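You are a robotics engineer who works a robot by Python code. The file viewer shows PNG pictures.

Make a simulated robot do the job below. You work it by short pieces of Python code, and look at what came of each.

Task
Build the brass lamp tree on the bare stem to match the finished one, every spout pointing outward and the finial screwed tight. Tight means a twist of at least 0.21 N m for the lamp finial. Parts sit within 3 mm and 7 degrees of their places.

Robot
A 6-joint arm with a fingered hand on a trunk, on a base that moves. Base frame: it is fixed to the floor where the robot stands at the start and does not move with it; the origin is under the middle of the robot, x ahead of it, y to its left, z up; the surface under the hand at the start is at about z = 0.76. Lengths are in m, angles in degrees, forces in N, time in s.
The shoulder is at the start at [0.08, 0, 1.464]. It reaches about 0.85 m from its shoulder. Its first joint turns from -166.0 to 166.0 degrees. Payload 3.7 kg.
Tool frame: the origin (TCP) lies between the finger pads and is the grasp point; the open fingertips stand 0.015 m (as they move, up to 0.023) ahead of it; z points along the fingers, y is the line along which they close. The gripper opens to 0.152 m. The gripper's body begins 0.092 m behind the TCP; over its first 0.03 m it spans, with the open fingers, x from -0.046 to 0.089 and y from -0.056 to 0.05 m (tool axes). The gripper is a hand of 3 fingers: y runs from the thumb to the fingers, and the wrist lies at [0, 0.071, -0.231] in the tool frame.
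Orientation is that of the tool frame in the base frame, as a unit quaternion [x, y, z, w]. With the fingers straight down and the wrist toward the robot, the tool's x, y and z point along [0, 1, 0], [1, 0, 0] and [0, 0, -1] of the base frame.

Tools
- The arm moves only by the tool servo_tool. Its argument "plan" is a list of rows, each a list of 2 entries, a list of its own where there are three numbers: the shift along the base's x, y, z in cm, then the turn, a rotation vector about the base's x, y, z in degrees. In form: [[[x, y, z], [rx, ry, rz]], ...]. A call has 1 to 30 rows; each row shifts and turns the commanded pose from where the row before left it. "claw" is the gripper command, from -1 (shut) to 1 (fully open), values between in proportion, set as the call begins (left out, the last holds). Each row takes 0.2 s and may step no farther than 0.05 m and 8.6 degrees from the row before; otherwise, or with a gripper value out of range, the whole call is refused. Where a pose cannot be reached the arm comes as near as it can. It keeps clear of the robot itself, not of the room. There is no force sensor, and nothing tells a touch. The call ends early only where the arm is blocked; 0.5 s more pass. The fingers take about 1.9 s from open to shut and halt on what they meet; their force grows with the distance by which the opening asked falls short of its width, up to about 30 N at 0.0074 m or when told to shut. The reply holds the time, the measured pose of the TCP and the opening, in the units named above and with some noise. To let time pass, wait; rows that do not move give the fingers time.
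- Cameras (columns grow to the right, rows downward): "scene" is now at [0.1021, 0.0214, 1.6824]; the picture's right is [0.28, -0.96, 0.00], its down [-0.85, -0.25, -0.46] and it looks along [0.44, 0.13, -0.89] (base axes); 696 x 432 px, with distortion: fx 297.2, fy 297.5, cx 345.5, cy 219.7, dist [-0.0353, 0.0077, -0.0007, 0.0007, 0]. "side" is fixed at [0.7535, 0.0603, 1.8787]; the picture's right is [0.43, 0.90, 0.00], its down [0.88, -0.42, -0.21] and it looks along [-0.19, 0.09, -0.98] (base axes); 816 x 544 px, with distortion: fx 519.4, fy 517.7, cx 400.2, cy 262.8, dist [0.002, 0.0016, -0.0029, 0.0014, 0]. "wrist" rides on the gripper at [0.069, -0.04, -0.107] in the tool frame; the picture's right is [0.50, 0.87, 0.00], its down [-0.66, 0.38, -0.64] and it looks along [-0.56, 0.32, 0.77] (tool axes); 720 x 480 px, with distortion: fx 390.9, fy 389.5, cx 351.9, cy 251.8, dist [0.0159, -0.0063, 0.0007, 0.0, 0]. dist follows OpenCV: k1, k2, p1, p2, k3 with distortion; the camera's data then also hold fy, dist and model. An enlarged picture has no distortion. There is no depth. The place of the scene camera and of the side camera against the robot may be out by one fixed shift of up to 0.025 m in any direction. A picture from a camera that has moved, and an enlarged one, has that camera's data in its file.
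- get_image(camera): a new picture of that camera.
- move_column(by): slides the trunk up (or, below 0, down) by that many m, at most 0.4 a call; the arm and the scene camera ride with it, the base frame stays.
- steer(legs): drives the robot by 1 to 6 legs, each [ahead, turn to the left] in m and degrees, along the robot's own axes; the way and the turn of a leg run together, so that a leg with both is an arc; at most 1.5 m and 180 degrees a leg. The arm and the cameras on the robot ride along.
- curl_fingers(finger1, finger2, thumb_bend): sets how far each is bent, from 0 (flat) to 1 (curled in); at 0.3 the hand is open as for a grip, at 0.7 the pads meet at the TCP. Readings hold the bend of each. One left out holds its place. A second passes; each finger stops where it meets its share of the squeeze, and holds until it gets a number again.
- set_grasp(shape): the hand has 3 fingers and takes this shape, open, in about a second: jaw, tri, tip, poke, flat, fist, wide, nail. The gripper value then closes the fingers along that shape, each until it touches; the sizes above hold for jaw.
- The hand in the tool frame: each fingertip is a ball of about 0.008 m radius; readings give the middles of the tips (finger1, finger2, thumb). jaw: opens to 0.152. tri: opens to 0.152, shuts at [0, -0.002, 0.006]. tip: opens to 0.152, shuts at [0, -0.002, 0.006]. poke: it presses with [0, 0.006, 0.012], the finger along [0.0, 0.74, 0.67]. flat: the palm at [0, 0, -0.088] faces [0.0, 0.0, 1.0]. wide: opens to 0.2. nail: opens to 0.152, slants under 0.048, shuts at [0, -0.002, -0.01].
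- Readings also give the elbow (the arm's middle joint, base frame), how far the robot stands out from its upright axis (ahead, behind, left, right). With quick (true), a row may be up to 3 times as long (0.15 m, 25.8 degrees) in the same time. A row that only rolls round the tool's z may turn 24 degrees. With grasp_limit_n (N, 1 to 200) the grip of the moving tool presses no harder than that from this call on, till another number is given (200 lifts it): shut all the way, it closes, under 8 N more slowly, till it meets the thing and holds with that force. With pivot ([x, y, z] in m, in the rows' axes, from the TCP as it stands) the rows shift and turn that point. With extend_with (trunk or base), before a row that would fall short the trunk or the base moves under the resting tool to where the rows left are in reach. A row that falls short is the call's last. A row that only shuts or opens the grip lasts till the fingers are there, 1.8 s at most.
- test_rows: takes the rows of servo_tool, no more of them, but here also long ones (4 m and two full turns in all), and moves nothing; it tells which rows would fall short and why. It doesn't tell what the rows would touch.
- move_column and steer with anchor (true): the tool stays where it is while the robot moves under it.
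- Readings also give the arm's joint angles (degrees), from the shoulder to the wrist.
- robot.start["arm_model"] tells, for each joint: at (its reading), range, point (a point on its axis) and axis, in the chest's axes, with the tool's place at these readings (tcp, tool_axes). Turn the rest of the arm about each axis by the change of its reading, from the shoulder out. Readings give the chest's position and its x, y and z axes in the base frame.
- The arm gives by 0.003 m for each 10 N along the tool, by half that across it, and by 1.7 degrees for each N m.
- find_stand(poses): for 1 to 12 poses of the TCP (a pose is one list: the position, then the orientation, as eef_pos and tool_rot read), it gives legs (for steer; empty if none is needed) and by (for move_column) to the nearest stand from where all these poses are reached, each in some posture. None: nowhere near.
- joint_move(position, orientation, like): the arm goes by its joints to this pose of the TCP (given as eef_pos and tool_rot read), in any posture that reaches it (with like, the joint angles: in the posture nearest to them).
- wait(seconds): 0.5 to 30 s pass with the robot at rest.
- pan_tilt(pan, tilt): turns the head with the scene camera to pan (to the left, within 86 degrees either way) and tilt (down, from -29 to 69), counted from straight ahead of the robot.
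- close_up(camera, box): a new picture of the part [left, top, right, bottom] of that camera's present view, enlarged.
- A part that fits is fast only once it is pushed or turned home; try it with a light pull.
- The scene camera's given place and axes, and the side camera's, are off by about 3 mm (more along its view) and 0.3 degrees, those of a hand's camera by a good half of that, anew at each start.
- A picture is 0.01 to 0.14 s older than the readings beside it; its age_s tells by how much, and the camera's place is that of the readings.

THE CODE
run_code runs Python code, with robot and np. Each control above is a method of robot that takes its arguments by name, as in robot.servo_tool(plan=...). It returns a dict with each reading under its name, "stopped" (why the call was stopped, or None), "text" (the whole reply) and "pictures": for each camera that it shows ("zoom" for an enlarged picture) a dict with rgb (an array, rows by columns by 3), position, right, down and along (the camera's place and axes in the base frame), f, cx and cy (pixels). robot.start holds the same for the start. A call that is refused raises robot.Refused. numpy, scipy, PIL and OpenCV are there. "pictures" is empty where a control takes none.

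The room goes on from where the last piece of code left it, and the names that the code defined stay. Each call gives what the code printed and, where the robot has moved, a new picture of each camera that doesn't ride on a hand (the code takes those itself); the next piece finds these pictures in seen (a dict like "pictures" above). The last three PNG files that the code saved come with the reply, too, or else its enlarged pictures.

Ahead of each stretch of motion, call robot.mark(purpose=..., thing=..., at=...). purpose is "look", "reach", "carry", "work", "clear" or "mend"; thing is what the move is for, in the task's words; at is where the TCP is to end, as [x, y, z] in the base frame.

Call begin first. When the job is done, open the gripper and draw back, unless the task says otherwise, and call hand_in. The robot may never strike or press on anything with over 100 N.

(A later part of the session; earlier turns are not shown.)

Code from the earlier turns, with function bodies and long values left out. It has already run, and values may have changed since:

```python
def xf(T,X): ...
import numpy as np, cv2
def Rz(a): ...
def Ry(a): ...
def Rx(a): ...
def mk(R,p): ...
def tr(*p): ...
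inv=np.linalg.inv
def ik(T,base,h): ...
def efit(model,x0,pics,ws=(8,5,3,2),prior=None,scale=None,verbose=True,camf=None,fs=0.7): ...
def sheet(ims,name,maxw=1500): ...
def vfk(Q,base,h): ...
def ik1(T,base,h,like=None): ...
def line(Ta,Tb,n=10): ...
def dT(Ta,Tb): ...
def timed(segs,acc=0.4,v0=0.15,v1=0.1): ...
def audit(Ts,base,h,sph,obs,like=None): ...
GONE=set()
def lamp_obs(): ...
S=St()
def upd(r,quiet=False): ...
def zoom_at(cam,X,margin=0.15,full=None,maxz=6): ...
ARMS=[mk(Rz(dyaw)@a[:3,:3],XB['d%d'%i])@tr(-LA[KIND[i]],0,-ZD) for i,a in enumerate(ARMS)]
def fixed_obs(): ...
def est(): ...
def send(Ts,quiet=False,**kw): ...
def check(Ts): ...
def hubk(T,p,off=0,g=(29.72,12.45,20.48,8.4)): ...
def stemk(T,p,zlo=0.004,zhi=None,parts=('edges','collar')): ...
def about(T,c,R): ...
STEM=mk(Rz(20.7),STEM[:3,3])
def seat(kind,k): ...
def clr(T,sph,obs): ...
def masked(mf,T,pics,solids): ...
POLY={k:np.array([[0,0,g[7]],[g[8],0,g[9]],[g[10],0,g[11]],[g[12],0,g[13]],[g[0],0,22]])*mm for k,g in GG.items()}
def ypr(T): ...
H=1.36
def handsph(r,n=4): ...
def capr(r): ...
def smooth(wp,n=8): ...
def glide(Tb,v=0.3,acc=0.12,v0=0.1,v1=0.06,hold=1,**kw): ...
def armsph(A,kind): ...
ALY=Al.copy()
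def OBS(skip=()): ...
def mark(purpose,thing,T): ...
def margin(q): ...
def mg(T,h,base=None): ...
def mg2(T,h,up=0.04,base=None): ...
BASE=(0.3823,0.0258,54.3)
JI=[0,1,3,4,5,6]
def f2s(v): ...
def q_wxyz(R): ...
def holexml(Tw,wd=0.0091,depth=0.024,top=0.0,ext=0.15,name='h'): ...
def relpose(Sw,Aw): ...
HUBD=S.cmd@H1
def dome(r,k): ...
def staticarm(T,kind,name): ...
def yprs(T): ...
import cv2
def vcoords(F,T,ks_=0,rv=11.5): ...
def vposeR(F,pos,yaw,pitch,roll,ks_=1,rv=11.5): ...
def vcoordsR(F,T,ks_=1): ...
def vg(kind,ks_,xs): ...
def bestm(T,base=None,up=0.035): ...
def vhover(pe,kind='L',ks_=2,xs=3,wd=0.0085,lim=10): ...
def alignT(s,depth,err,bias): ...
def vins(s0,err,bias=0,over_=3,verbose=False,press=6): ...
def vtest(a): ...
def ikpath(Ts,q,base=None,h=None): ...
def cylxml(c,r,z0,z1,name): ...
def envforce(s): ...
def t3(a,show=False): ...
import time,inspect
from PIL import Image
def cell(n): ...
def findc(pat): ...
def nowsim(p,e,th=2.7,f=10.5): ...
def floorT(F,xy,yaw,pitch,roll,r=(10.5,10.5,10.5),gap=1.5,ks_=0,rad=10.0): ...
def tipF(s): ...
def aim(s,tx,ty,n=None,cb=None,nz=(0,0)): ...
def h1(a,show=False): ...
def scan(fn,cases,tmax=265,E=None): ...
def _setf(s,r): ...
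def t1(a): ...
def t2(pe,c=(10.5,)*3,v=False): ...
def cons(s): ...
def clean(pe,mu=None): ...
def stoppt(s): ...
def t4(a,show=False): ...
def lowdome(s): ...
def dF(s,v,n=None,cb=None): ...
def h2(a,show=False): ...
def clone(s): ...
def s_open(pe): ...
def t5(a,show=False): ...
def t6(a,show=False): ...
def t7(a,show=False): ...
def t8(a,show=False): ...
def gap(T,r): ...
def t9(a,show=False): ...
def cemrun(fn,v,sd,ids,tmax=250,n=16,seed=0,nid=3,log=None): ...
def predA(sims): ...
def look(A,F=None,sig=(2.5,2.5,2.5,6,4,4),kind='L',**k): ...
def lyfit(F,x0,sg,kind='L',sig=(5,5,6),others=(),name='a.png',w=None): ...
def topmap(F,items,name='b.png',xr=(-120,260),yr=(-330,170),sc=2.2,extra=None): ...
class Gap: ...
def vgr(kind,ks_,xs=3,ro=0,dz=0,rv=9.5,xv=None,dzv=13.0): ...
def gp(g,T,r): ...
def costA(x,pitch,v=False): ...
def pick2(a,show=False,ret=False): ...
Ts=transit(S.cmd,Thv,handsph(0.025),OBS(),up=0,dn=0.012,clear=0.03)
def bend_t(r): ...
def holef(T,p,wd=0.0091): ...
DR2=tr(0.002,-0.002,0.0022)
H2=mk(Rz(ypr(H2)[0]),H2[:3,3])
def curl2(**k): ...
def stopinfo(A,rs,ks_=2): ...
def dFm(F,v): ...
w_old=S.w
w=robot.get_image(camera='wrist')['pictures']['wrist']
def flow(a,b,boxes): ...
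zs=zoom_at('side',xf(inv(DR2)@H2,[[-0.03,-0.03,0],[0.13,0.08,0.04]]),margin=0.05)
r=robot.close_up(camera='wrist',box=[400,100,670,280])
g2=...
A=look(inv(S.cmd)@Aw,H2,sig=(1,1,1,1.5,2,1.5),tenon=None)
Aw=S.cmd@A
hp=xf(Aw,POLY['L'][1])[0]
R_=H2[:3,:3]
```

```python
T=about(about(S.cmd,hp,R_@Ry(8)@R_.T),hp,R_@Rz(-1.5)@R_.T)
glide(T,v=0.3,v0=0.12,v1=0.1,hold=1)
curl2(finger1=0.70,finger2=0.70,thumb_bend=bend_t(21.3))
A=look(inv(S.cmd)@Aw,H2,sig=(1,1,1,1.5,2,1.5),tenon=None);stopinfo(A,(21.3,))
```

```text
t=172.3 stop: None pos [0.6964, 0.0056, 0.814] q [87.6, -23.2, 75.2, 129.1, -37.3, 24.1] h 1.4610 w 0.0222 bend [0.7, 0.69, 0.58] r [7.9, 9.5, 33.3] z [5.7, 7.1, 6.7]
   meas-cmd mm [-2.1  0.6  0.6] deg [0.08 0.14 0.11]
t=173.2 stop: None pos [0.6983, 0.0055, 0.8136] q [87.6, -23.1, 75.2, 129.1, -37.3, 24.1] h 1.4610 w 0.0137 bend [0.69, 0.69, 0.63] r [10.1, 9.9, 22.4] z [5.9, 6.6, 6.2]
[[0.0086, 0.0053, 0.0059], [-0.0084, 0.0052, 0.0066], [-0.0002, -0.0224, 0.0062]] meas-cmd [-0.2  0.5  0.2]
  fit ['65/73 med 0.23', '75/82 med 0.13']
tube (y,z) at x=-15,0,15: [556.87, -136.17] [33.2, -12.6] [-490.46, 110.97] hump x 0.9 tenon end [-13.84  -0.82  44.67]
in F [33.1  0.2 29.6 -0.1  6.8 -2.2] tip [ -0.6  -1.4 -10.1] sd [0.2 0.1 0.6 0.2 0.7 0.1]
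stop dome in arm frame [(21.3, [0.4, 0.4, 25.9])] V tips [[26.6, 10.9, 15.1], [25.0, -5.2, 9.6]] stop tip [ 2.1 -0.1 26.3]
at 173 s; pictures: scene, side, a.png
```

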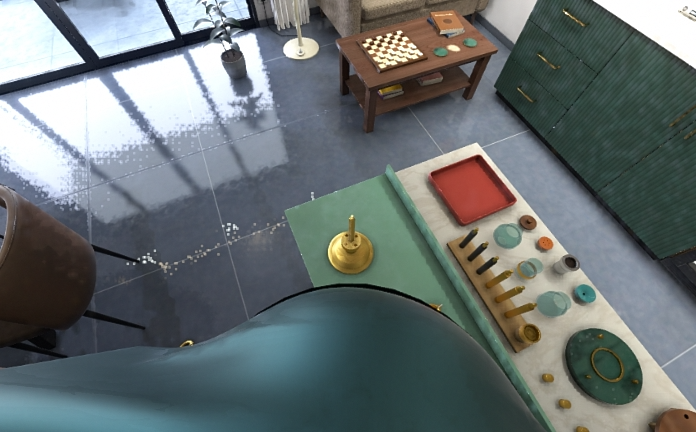

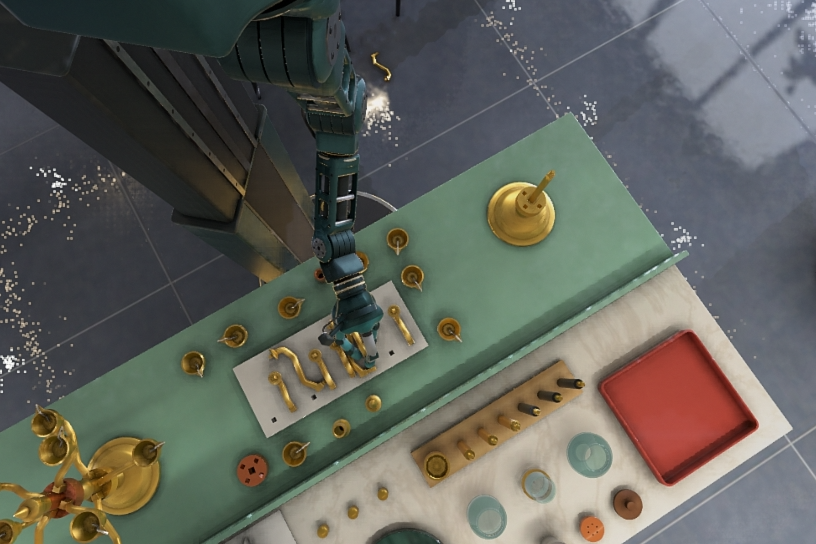

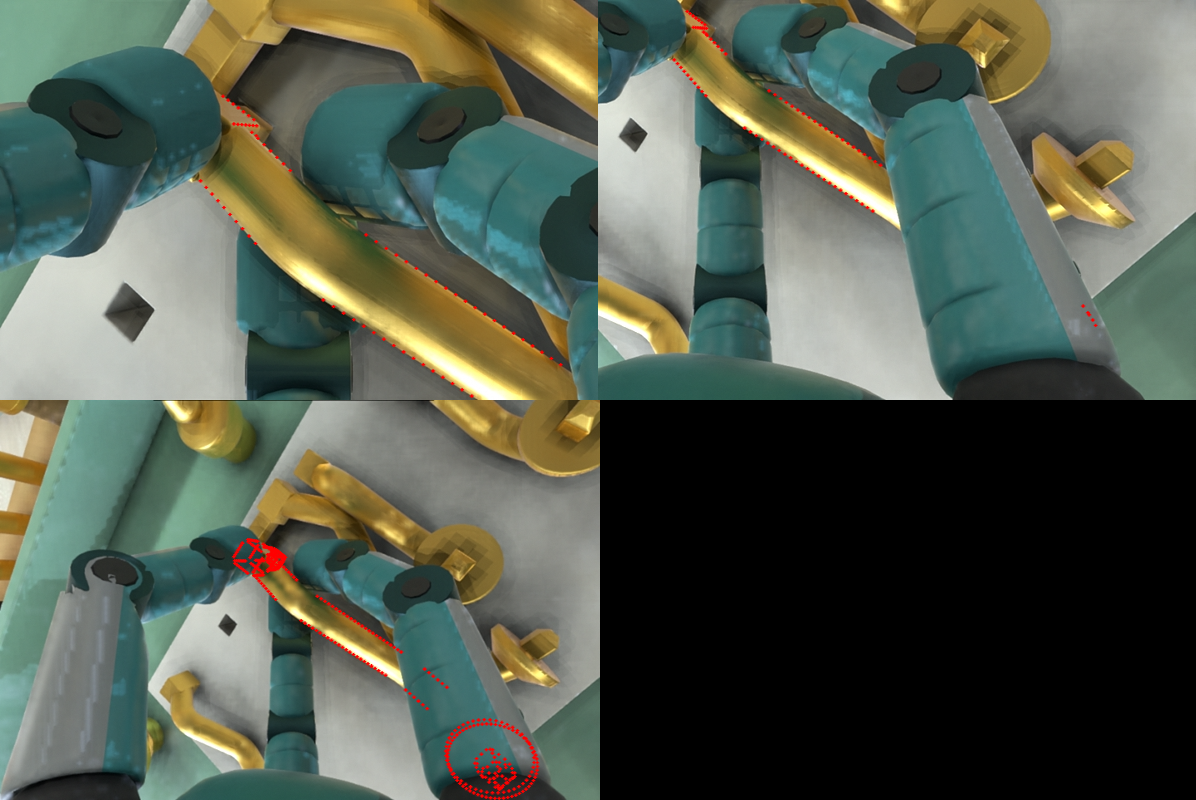

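```python
Aw=S.cmd@A;hp=xf(Aw,POLY['L'][1])[0];tm=xf(Aw,[0,0,-0.015])[0]
Ta=about(S.cmd,hp,R_@Ry(-2.5)@R_.T);Tb=tr(0,0,0.0075)@about(Ta,tm,R_@Ry(-6.5)@R_.T);Ae=tr(0,0,0.0075)@about(Aw,tm,R_@Ry(-6.5)@R_.T)
send(timed([(line(S.cmd,Ta,3),0.2),(line(Ta,Tb),0.2)],acc=0.08,v0=0.1,v1=0.06)+[Tb]*2);print(S.tips.round(4).tolist())
A=look(inv(S.cmd)@Ae,H2,sig=(1.5,1.5,1.5,2,3,2));stopinfo(A,(21.3,))
```

```text
t=175.7 stop: None pos [0.7011, 0.0058, 0.8221] q [78.0, -24.6, 86.7, 112.8, -19.0, 43.6] h 1.4610 w 0.0116 bend [0.7, 0.67, 0.63] r [7.7, 12.6, 22.1] z [6.9, 6.9, 5.9]
   meas-cmd mm [-1.1  0.6 -1.6] deg [ 0.05 -0.4  -0.02]
[[0.0068, 0.0036, 0.0069], [-0.0112, 0.0057, 0.0069], [0.0006, -0.0221, 0.0059]]
  fit ['82/96 med 0.21', '86/102 med 0.16']
tube (y,z) at x=-15,0,15: [116.68, -22.47] [-4.42, -4.09] [-125.52, 14.28] hump x -1.2 tenon end [-13.64  -2.86  44.41]
in F [31.7 -1.6 38.8 -4.2  3.6 -2.8] tip [ 0.2 -1.4 -2.6] sd [0.1 0.1 0.4 0.1 0.2 0.1]
stop dome in arm frame [(21.3, [-2.7, 0.0, 24.6])] V tips [[21.8, 10.6, 15.9], [24.2, -6.2, 9.6]] stop tip [-0.6  0.4 25.5]
at 176 s; pictures: scene, side, a.png
```

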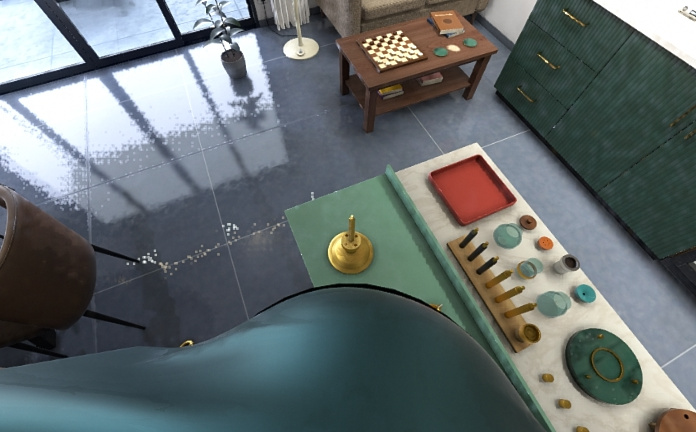

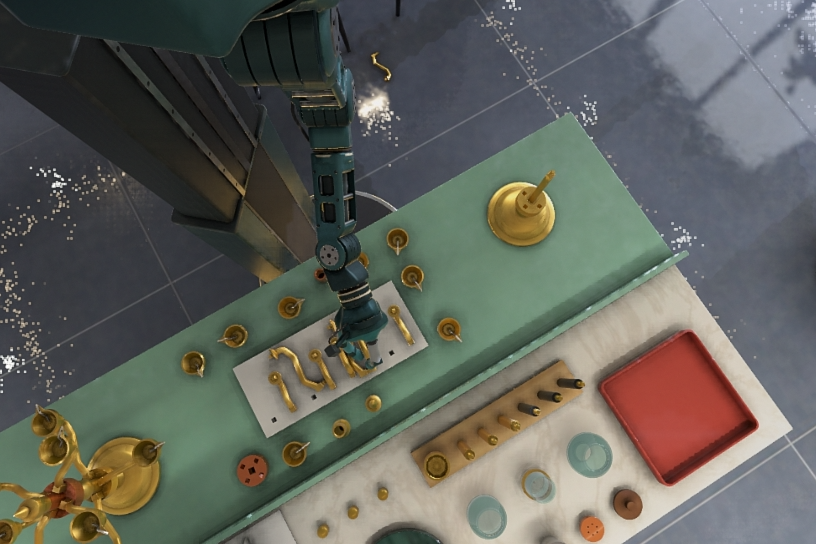

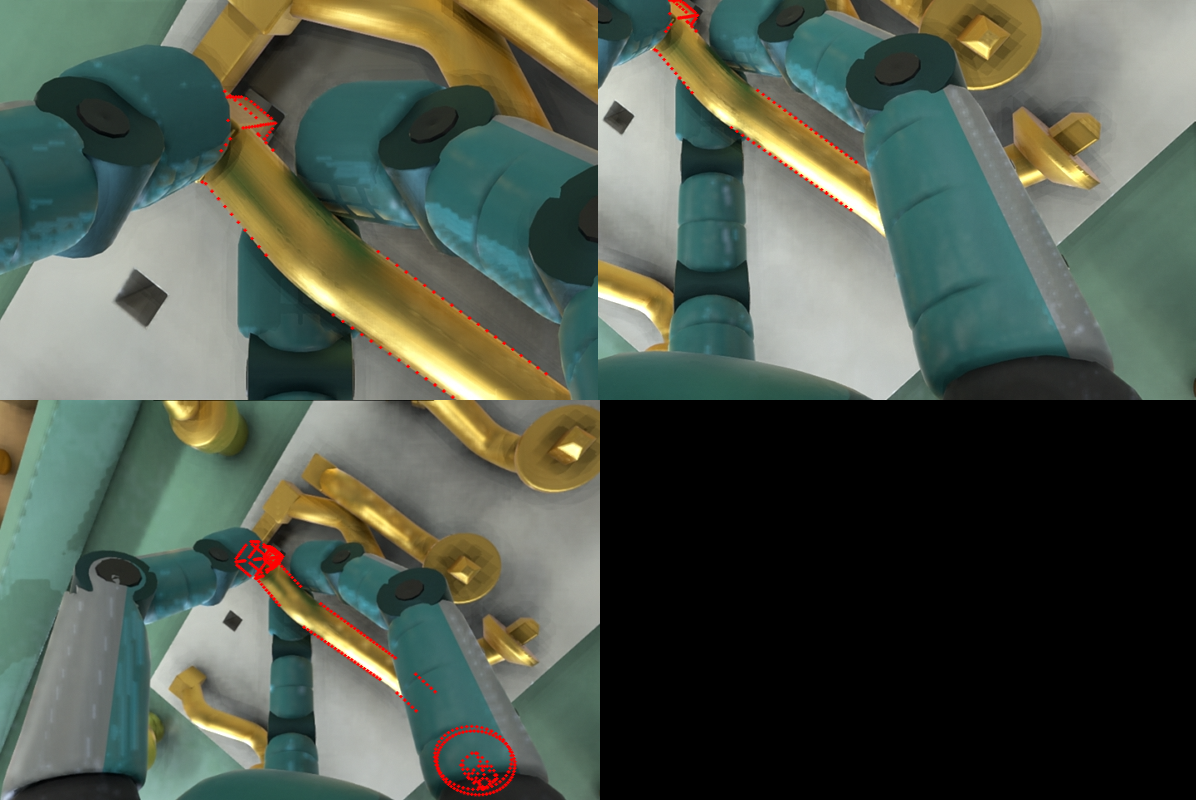

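```python
A_prev=A.copy();T=about(S.cmd,xf(S.cmd@A,POLY['L'][1])[0],R_@Ry(-1.5)@R_.T)
send(timed([(line(S.cmd,tr(0,0,0.005)@S.cmd,3),0.1),(line(tr(0,0,0.005)@S.cmd,tr(0,0,0.014)@T),0.12)],acc=0.05,v0=0.04,v1=0.04)+[tr(0,0,0.014)@T]*2);print(S.tips.round(4).tolist())
A=look(A,H2,sig=(1.5,1.5,1.5,2,3,2));stopinfo(A,(21.3,));print('change',relpose(A_prev,A).round(1))
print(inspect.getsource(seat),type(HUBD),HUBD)
for k in range(4): T=tr(0,0,0.0)@seat('L',k)@inv(A);print(k,[mg2(T,h_) for h_ in(1.479,1.46,1.42,1.38)],[q.round(0).tolist() for q in ik(T,BASE,H)[0]])
```

```text
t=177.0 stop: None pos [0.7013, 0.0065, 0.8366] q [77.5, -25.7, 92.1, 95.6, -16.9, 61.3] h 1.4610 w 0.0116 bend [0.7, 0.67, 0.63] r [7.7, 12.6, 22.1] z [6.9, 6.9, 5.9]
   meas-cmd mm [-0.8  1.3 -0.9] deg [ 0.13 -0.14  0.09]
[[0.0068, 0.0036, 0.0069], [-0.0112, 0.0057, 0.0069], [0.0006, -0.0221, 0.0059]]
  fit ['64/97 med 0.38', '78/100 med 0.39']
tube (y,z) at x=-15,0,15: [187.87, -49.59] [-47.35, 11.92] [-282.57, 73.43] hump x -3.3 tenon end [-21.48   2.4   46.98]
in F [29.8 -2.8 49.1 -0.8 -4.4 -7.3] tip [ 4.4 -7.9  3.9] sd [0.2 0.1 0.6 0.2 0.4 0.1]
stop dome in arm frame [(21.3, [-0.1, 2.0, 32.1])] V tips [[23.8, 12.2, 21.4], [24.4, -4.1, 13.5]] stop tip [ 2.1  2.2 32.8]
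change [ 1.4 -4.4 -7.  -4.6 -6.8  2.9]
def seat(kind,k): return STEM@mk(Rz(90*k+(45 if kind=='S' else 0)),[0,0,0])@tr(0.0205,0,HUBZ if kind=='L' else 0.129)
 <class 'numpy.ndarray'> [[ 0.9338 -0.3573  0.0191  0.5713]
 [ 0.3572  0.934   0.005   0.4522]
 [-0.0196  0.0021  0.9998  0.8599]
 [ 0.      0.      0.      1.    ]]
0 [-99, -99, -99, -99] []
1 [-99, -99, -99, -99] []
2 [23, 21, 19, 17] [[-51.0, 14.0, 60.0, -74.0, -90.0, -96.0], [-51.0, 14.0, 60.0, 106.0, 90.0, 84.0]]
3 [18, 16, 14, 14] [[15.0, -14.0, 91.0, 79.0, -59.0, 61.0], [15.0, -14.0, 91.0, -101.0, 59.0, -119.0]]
at 177 s; pictures: scene, side, a.png
```

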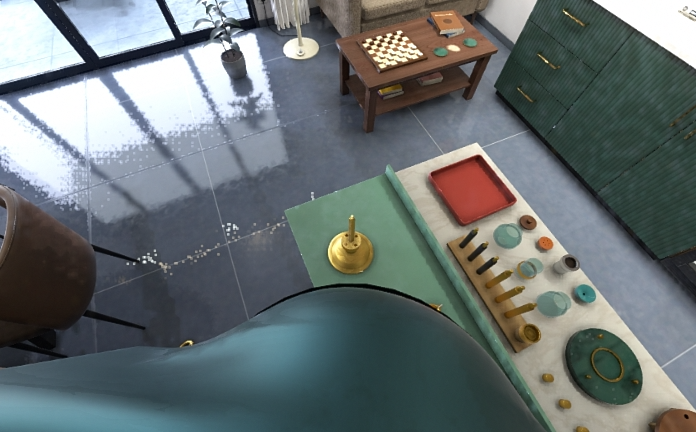

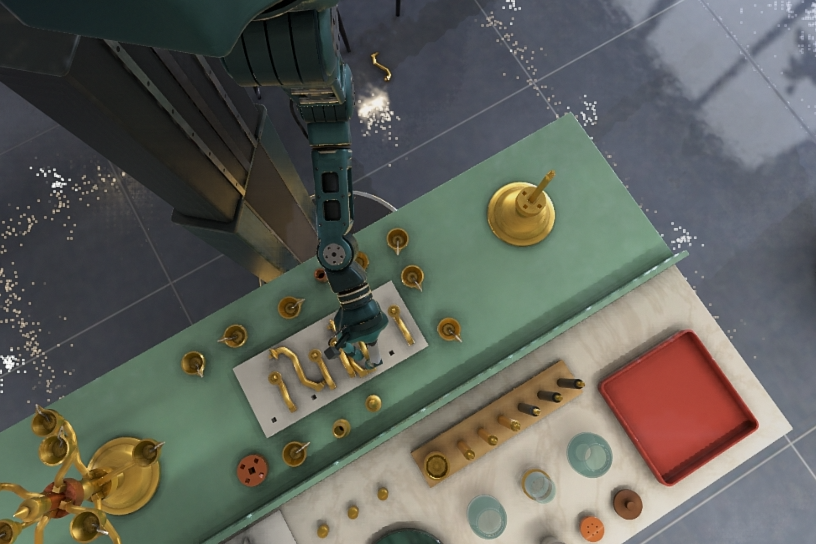

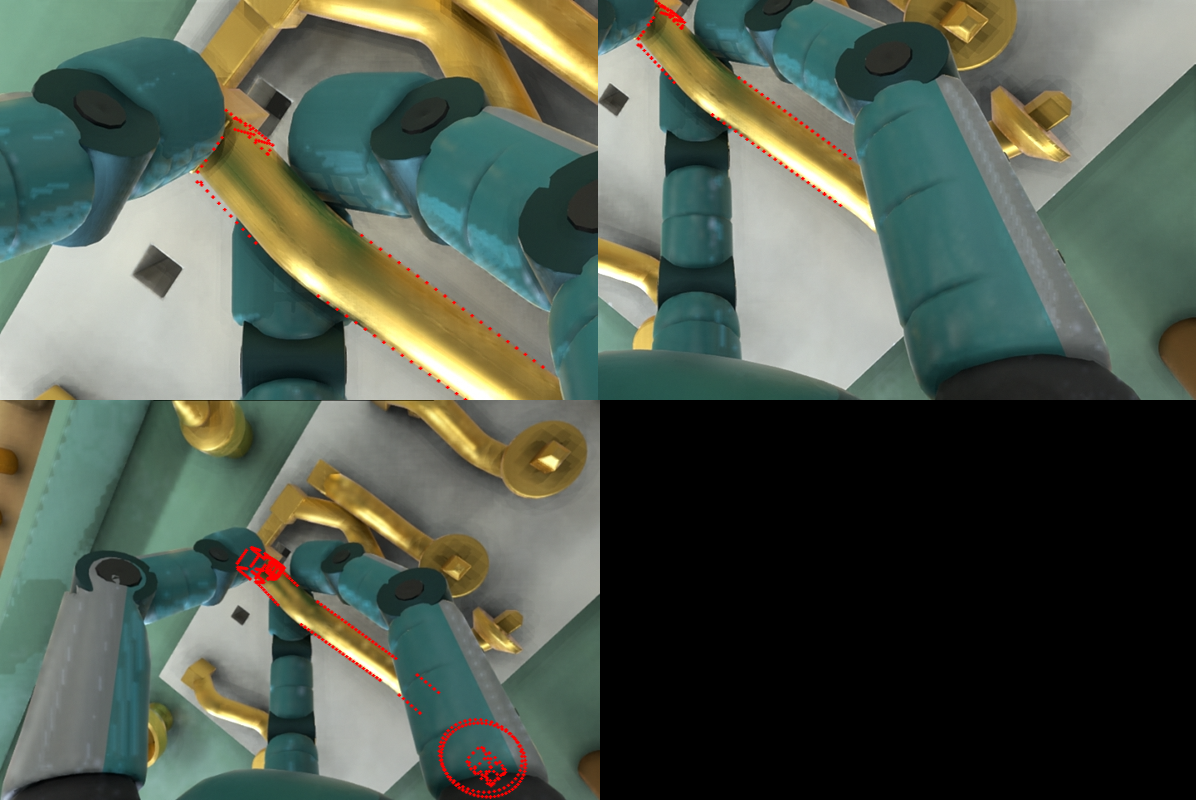

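```python
A=look(A_prev,H2,sig=(1.5,1.5,1.5,2,3,2),new=False,search=False);stopinfo(A,(21.3,));print('change',relpose(A_prev,A).round(1))
for k in range(4): T=tr(0,0,0.0)@seat('L',k)@inv(A);print(k,[mg2(T,h_) for h_ in(1.479,1.46,1.42,1.38)],[q.round(0).tolist() for q in ik(T,BASE,H)[0]])
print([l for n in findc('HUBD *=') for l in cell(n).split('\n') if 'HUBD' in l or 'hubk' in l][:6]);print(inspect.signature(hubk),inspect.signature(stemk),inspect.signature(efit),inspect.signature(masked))
```

```text
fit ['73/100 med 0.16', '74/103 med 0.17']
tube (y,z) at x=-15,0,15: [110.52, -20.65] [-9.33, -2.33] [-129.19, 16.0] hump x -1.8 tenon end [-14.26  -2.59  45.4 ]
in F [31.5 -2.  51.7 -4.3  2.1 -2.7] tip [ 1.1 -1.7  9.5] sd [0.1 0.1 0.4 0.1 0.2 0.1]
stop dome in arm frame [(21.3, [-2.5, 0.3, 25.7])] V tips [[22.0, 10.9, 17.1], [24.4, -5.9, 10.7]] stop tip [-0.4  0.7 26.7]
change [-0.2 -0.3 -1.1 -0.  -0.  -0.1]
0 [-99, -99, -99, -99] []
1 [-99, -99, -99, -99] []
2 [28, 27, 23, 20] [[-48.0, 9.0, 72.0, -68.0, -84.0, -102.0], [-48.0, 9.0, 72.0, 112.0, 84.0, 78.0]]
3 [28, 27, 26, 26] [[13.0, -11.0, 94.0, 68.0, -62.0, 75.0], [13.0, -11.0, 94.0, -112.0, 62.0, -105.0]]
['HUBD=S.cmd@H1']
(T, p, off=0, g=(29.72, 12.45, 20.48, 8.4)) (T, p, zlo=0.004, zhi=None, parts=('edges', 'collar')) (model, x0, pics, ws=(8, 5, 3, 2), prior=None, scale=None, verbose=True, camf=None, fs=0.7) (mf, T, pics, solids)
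at 177 s; pictures: a.png
```

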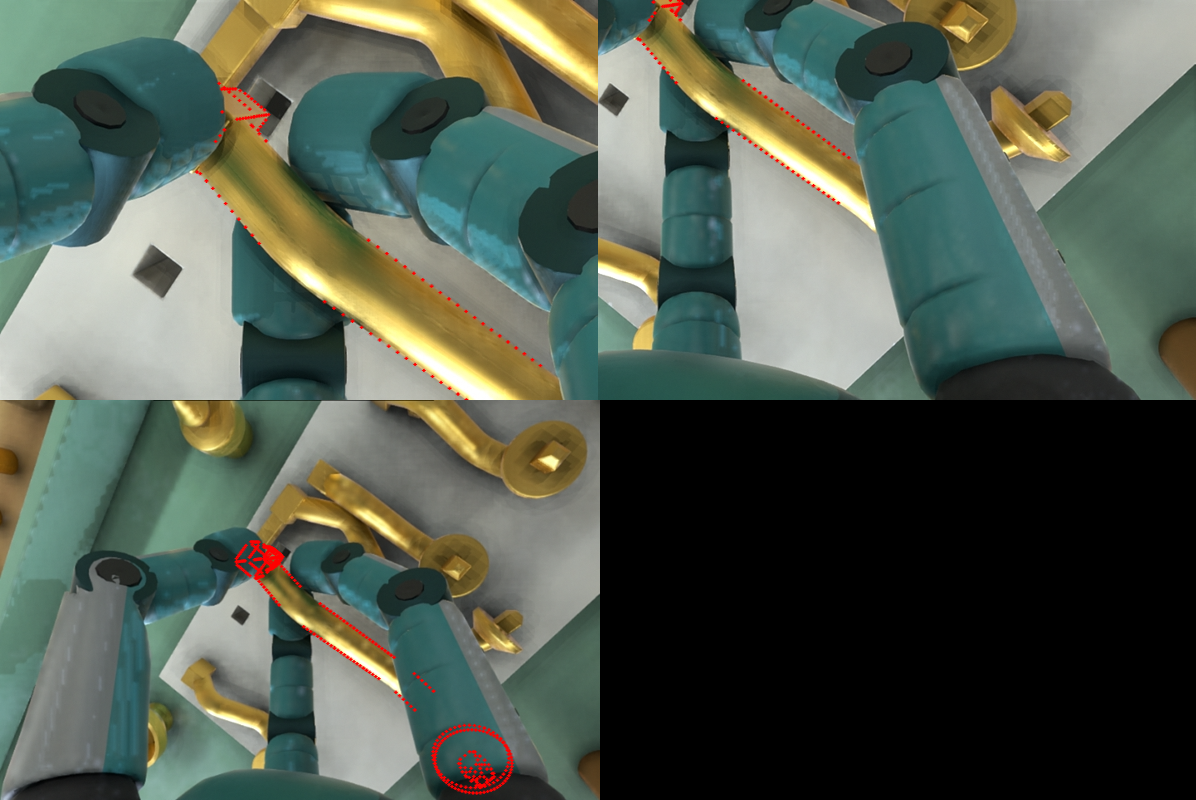

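```python
def stemxml(D=np.eye(4)):
    T=D@STEM;return f'<body name="ns" pos="{f2s(T[:3,3])}" quat="{f2s(q_wxyz(T[:3,:3]))}"><geom type="box" contype="4" conaffinity="11" size="0.00595 0.00595 0.081" pos="0 0 0.081"/></body>'
gs=Gap(stemxml(),seat('L',3))
for k in(2,3):
    T=seat('L',k)@inv(A);print(k,gs(T,[7.7,12.6,22.1],('ns',)),vcoords(seat('L',k),T,2),clr(T,handsph(0.022),[o for o in OBS() if 'stem' in o[0] or o[0].startswith('st')]))
print([o[0] for o in lamp_obs()+fixed_obs()])
cp=capr(np.array([7.7,12.6,22.1]));print((xf(inv(A),cp[2])*1000).round(1))
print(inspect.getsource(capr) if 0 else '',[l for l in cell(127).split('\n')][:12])
```

```text
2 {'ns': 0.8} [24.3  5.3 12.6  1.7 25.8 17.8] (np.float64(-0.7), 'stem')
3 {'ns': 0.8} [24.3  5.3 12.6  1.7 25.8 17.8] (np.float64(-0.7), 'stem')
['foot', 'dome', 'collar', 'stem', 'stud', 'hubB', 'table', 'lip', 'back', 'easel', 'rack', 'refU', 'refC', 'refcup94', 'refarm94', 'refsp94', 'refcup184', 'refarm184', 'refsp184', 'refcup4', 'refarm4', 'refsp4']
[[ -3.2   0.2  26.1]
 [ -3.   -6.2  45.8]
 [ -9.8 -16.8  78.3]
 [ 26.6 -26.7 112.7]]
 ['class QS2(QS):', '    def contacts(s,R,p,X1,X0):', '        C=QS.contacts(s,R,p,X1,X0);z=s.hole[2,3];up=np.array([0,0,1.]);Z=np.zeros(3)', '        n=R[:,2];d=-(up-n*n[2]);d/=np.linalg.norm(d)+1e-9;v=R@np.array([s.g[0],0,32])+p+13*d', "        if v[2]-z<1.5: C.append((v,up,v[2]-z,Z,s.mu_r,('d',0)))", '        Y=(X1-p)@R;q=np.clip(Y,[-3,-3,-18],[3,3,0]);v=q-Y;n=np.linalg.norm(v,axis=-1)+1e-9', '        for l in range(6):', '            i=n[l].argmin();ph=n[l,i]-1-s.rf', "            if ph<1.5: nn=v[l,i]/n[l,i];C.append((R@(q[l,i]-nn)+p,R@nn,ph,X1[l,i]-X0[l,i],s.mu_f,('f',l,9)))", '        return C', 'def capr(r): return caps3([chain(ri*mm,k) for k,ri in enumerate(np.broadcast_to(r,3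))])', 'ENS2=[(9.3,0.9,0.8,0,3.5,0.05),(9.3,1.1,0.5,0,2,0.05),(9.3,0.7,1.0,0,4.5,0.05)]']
at 177 s; pictures: none, as the robot has not moved
```

```python
def level(Aw,pitch=0,roll=None):
    y_,p_,r_=ypr(Aw);return mk(Rz(y_)@Ry(pitch)@Rx(r_ if roll is None else roll),Aw[:3,3])
def cpath(A,wps,v=0.35,acc=0.05,v0=0.05,v1=0.05,kind='L',skip=(),r=0.022):
    """wps: poses of the carried arm"""
    Ts=timed([([a@inv(A) for a in smooth([S.cmd@A]+wps,12)],v)],acc=acc,v0=v0,v1=v1);S.Q=audit(Ts,BASE,H,np.r_[handsph(r),armsph(A,kind)],OBS(skip),S.q);print('q5 %.0f..%.0f'%(S.Q[:,4].min(),S.Q[:,4].max()));return Ts
print(yprs(S.cmd@A));GONE.add('a2')
DH=tr(0.003-0.0008,0.0007-0.0028,-0.0007+0.0004)
S3=DH@seat('L',3);Aw=S.cmd@A;y0=ypr(Aw)[0]%360;y1=ypr(S3)[0]%360;print(y0,y1)
P=lambda xyz,yaw:mk(Rz(yaw)@Rx(-1),xyz)
wps=[P(Aw[:3,3]+[-0.004,0.012,0.035],y0+3),P([0.69,0.17,0.895],y0+40),P([0.625,0.32,0.897],y1-22),S3@tr(0.035,0,0.031),S3@tr(0.012,0,0.028)]
Ts=cpath(A,wps);print(S.Q[::5].round(0));check(Ts[:31]);
```

```text
[695.4   7.3 838.6 179.7   2.1  -2.7]
179.7 290.7
Traceback (most recent call last):
  File "code318", line 11, in <module>
    Ts=cpath(A,wps);print(S.Q[::5].round(0));check(Ts[:31]);
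  File "code318", line 5, in cpath
    Ts=timed([([a@inv(A) for a in smooth([S.cmd@A]+wps,12)],v)],acc=acc,v0=v0,v1=v1);S.Q=audit(Ts,BASE,H,np.r_[handsph(r),armsph(A,kind)],OBS(skip),S.q);print('q5 %.0f..%.0f'%(S.Q[:,4].min(),S.Q[:,4].max()));return Ts
                                                                                         ~~~~~^^^^^^^^^^^^^^^^^^^^^^^^^^^^^^^^^^^^^^^^^^^^^^^^^^^^^^^^^^
RuntimeError: limits [ 50. -30. 115.  66. -59.  80.]
at 177 s; pictures: none, as the robot has not moved
```

```python
def pathq(A,wps,n=6):
    q=S.q;Q=[]
    for a in smooth([S.cmd@A]+wps,n):
        s_,D_=ik(a@inv(A),BASE,H)
        if not len(s_) or D_>0.6: return None
        q=min(s_,key=lambda x:np.abs(x-q).sum());Q.append(q)
    return np.array(Q)
res=[]
for x1 in(0.70,0.73,0.76):
  for x2 in(0.63,0.66,0.70):
    for ya,yb in((40,-22),(55,-12),(25,-35),(70,-5)):
        wps=[P(Aw[:3,3]+[0.004,0.012,0.035],y0+3),P([x1+0.02,0.17,0.89],y0+ya),P([x2,0.33,0.893],y1+yb),S3@tr(0.03,0,0.030),S3@tr(0.012,0,0.028)]
        Q=pathq(A,wps)
        if Q is not None: res.append((round(min(margin(q) for q in Q)),round(np.abs(Q[:,4]).min()),round(np.abs(np.diff(Q,axis=0)).sum()),x1,x2,ya,yb))
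res.sort(key=lambda a:-a[0]);print(res[:14]);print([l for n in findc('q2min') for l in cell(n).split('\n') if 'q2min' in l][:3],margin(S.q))
```

```text
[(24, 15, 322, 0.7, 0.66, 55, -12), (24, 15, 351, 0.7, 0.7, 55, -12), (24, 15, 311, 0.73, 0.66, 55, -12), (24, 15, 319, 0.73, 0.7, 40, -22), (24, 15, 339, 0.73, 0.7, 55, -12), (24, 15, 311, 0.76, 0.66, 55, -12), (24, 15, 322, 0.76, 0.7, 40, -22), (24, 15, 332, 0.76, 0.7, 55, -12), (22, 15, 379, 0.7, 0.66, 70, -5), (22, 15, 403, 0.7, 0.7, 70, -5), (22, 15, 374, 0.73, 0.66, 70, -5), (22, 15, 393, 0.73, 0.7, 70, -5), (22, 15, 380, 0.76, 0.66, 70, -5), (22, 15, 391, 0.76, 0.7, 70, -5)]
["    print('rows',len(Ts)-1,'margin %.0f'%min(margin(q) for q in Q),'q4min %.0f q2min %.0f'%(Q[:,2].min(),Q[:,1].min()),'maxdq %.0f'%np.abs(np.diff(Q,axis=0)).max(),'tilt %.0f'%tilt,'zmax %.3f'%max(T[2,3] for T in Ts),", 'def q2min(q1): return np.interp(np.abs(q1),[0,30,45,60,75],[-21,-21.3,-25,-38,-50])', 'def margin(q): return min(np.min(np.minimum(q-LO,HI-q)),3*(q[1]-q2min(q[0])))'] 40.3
at 177 s; pictures: none, as the robot has not moved
```

```python
wps=[P(Aw[:3,3]+[0.004,0.012,0.035],y0+3),P([0.745,0.17,0.89],y0+55),P([0.66,0.33,0.893],y1-12),S3@tr(0.03,0,0.030),S3@tr(0.010,0,0.028)]
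Ts=cpath(A,wps,v=0.36);print(np.abs(np.diff(S.Q,axis=0)).max(0).round(1))
def checkall(Ts):
    k=max(1,int(np.ceil((len(Ts)-1)/29)));return check(Ts[::k]+[Ts[-1]])
t=checkall(Ts)
```

```text
rows 46 margin 24 q4min 92 q2min -28 maxdq 11 tilt 32 zmax 0.915 {'lyb': '3@0', 'hubB': '7@46', 'stem': '8@46', 'rack': '11@0', 'stud': '12@46'}
q5 -82..-15
[ 3.5  1.   3.  11.2  3.4 11.2]
test: every row is in reach
at 177 s; pictures: scene, side
```

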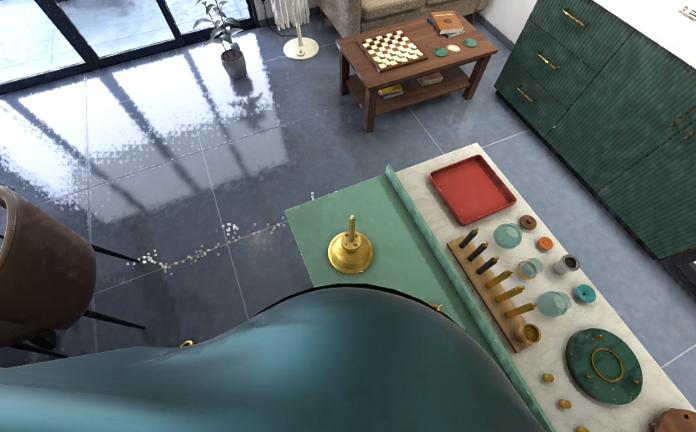

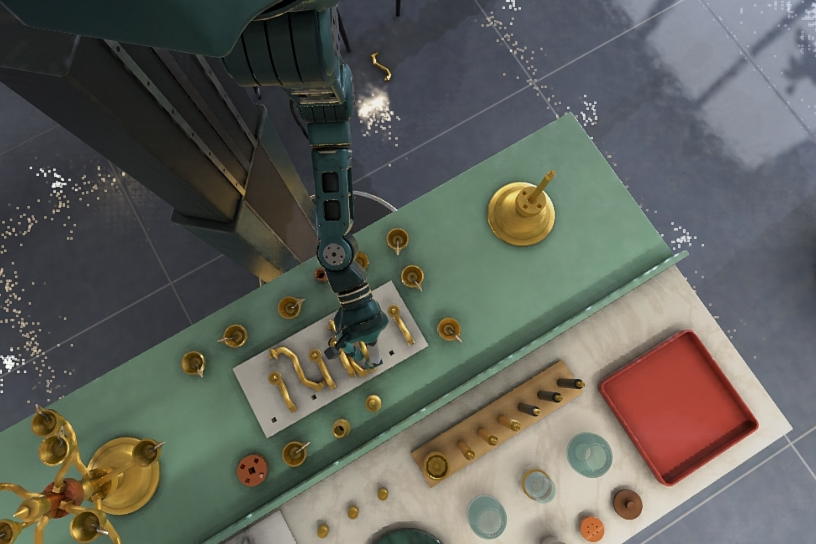

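```python
def split(path,v,acc=0.06,v0=0.05,v1=0.05,nmax=29):
    for n in range(1,8):
        ds=np.r_[0,np.cumsum([max(np.linalg.norm(a)/0.05,np.linalg.norm(b)/8.6) for a,b in(dT(p_,q_) for p_,q_ in zip(path[:-1],path[1:]))])];ix=[int(np.argmin(np.abs(ds-ds[-1]*k/n))) for k in range(n+1)];ix[0]=0;ix[-1]=len(path)-1
        L=[timed([(path[i:j+1],v)],acc=acc,v0=v0,v1=v1) for i,j in zip(ix[:-1],ix[1:])]
        if max(len(t) for t in L)<=nmax+1: return L
PATH=[a@inv(A) for a in smooth([S.cmd@A]+wps,12)];LL=split(PATH,0.38);print([len(t) for t in LL])
A_pick=A.copy();mark('carry','long arm',S3@inv(A))
send(LL[0]+[LL[0][-1]]);print(S.tips.round(4).tolist())
A=look(A,None,new=True,search=False);stopinfo(A,());print('change',relpose(A_pick,A).round(1))
```

```text
[25, 25]
t=182.6 stop: None pos [0.7358, 0.1592, 0.9124] q [69.2, -18.9, 106.6, 66.0, -67.2, 79.3] h 1.4610 w 0.0116 bend [0.7, 0.67, 0.63] r [7.7, 12.1, 20.8] z [6.9, 8.3, 5.5]
   meas-cmd mm [ 1.   1.9 -0.2] deg [0.18 0.05 0.04]
[[0.0068, 0.0036, 0.0069], [-0.0101, 0.0066, 0.0083], [0.0004, -0.0208, 0.0055]]
  fit ['78/93 med 0.16', '69/96 med 0.15']
tube (y,z) at x=-15,0,15: [103.01, -18.24] [-9.23, -2.1] [-121.46, 14.04] hump x -2.0 tenon end [-14.75  -2.8   45.53]
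stop dome in arm frame [] V tips [[21.8, 11.0, 17.6], [24.5, -4.1, 9.8]] stop tip [ 0.7  0.5 26.6]
change [-0.  -0.2 -0.2 -0.7  0.6 -0.1]
at 183 s; pictures: scene, side, a.png
```

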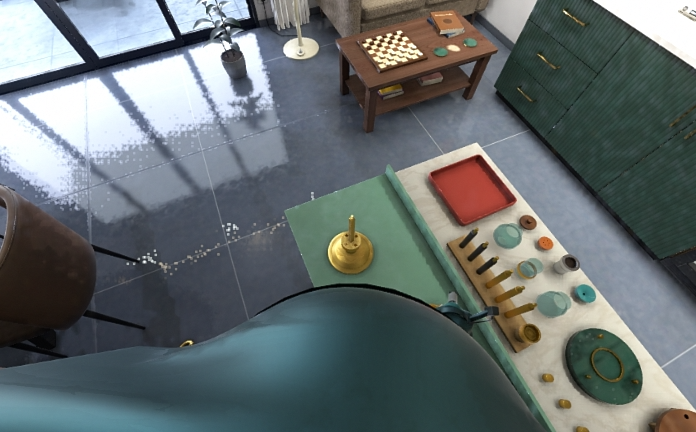

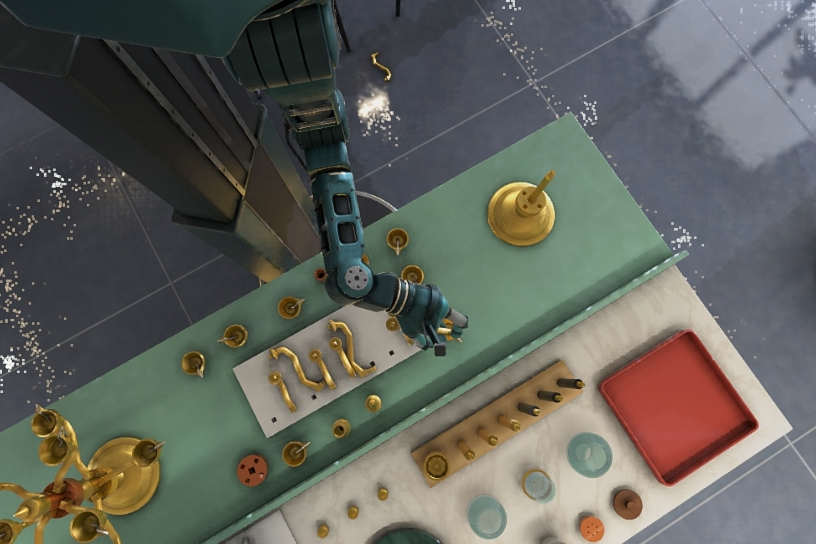

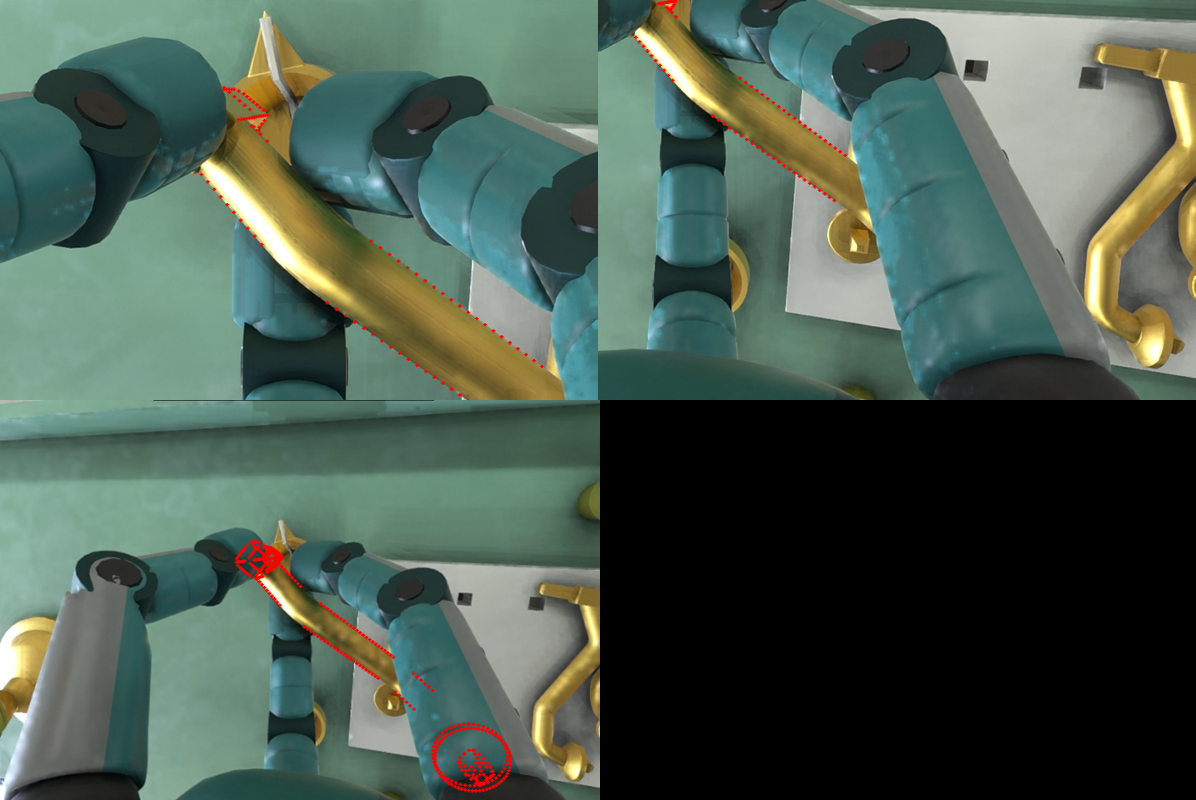

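```python
send(LL[1]+[LL[1][-1]]*2);print(S.tips.round(4).tolist())
A=look(A,None,new=True,search=False);stopinfo(A,());print('change',relpose(A_pick,A).round(1))
Xb=xf(seat('L',3),[[-0.055,-0.035,-0.022],[-0.055,0.035,-0.022],[0.14,0.02,0.07],[0.14,-0.02,0.0],[0,0,0.09]])
zs=zoom_at('side',Xb,margin=0.02);zc=zoom_at('scene',Xb,margin=0.02);sheet([zs['rgb'],zc['rgb']],'b.png',maxw=1600)
Image.fromarray(S.w['rgb']).save('w.png')
n=findc('HUBD *=')[0];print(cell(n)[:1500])
```

```text
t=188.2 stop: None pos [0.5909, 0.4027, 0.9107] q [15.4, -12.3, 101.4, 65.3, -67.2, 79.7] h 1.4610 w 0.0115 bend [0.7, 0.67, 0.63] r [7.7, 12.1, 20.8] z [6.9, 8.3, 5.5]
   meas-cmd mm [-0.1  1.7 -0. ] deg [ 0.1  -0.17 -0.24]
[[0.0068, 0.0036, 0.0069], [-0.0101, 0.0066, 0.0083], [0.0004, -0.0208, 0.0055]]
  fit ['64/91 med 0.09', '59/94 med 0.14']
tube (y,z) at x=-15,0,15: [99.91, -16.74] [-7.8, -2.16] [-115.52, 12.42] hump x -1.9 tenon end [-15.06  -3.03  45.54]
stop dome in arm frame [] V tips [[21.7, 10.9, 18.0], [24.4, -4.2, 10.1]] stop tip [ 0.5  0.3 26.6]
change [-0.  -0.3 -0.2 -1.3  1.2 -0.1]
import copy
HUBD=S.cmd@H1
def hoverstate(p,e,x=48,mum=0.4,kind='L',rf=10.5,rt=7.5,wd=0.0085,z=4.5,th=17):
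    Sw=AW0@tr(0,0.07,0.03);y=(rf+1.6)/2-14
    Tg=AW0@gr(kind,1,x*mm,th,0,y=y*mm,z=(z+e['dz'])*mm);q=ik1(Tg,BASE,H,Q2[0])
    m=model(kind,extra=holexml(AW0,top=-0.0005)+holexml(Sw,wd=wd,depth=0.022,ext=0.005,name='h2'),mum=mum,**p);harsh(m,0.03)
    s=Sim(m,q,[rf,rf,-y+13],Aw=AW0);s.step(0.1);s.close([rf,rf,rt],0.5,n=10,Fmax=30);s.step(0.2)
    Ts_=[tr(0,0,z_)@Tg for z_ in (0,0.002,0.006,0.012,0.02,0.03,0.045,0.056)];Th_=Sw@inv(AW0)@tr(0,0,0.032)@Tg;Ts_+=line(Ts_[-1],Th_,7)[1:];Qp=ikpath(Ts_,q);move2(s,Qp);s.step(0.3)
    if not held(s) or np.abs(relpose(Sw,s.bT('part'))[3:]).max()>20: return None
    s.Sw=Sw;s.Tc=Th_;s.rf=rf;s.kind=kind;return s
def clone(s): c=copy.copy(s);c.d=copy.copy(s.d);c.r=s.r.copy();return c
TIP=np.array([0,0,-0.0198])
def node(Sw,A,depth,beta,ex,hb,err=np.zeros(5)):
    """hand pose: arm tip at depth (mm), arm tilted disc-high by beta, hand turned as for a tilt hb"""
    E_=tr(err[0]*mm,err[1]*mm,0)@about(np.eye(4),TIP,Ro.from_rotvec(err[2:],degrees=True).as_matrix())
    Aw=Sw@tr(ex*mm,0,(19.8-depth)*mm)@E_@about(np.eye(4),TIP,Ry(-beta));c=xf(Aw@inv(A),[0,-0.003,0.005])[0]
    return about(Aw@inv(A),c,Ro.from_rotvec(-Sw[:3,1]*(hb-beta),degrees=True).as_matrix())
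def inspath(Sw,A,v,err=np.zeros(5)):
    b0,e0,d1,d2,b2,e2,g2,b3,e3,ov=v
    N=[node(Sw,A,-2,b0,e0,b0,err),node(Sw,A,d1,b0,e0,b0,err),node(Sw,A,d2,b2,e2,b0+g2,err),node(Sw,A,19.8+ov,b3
at 188 s; pictures: scene, side, a.png, b.png, w.png
```

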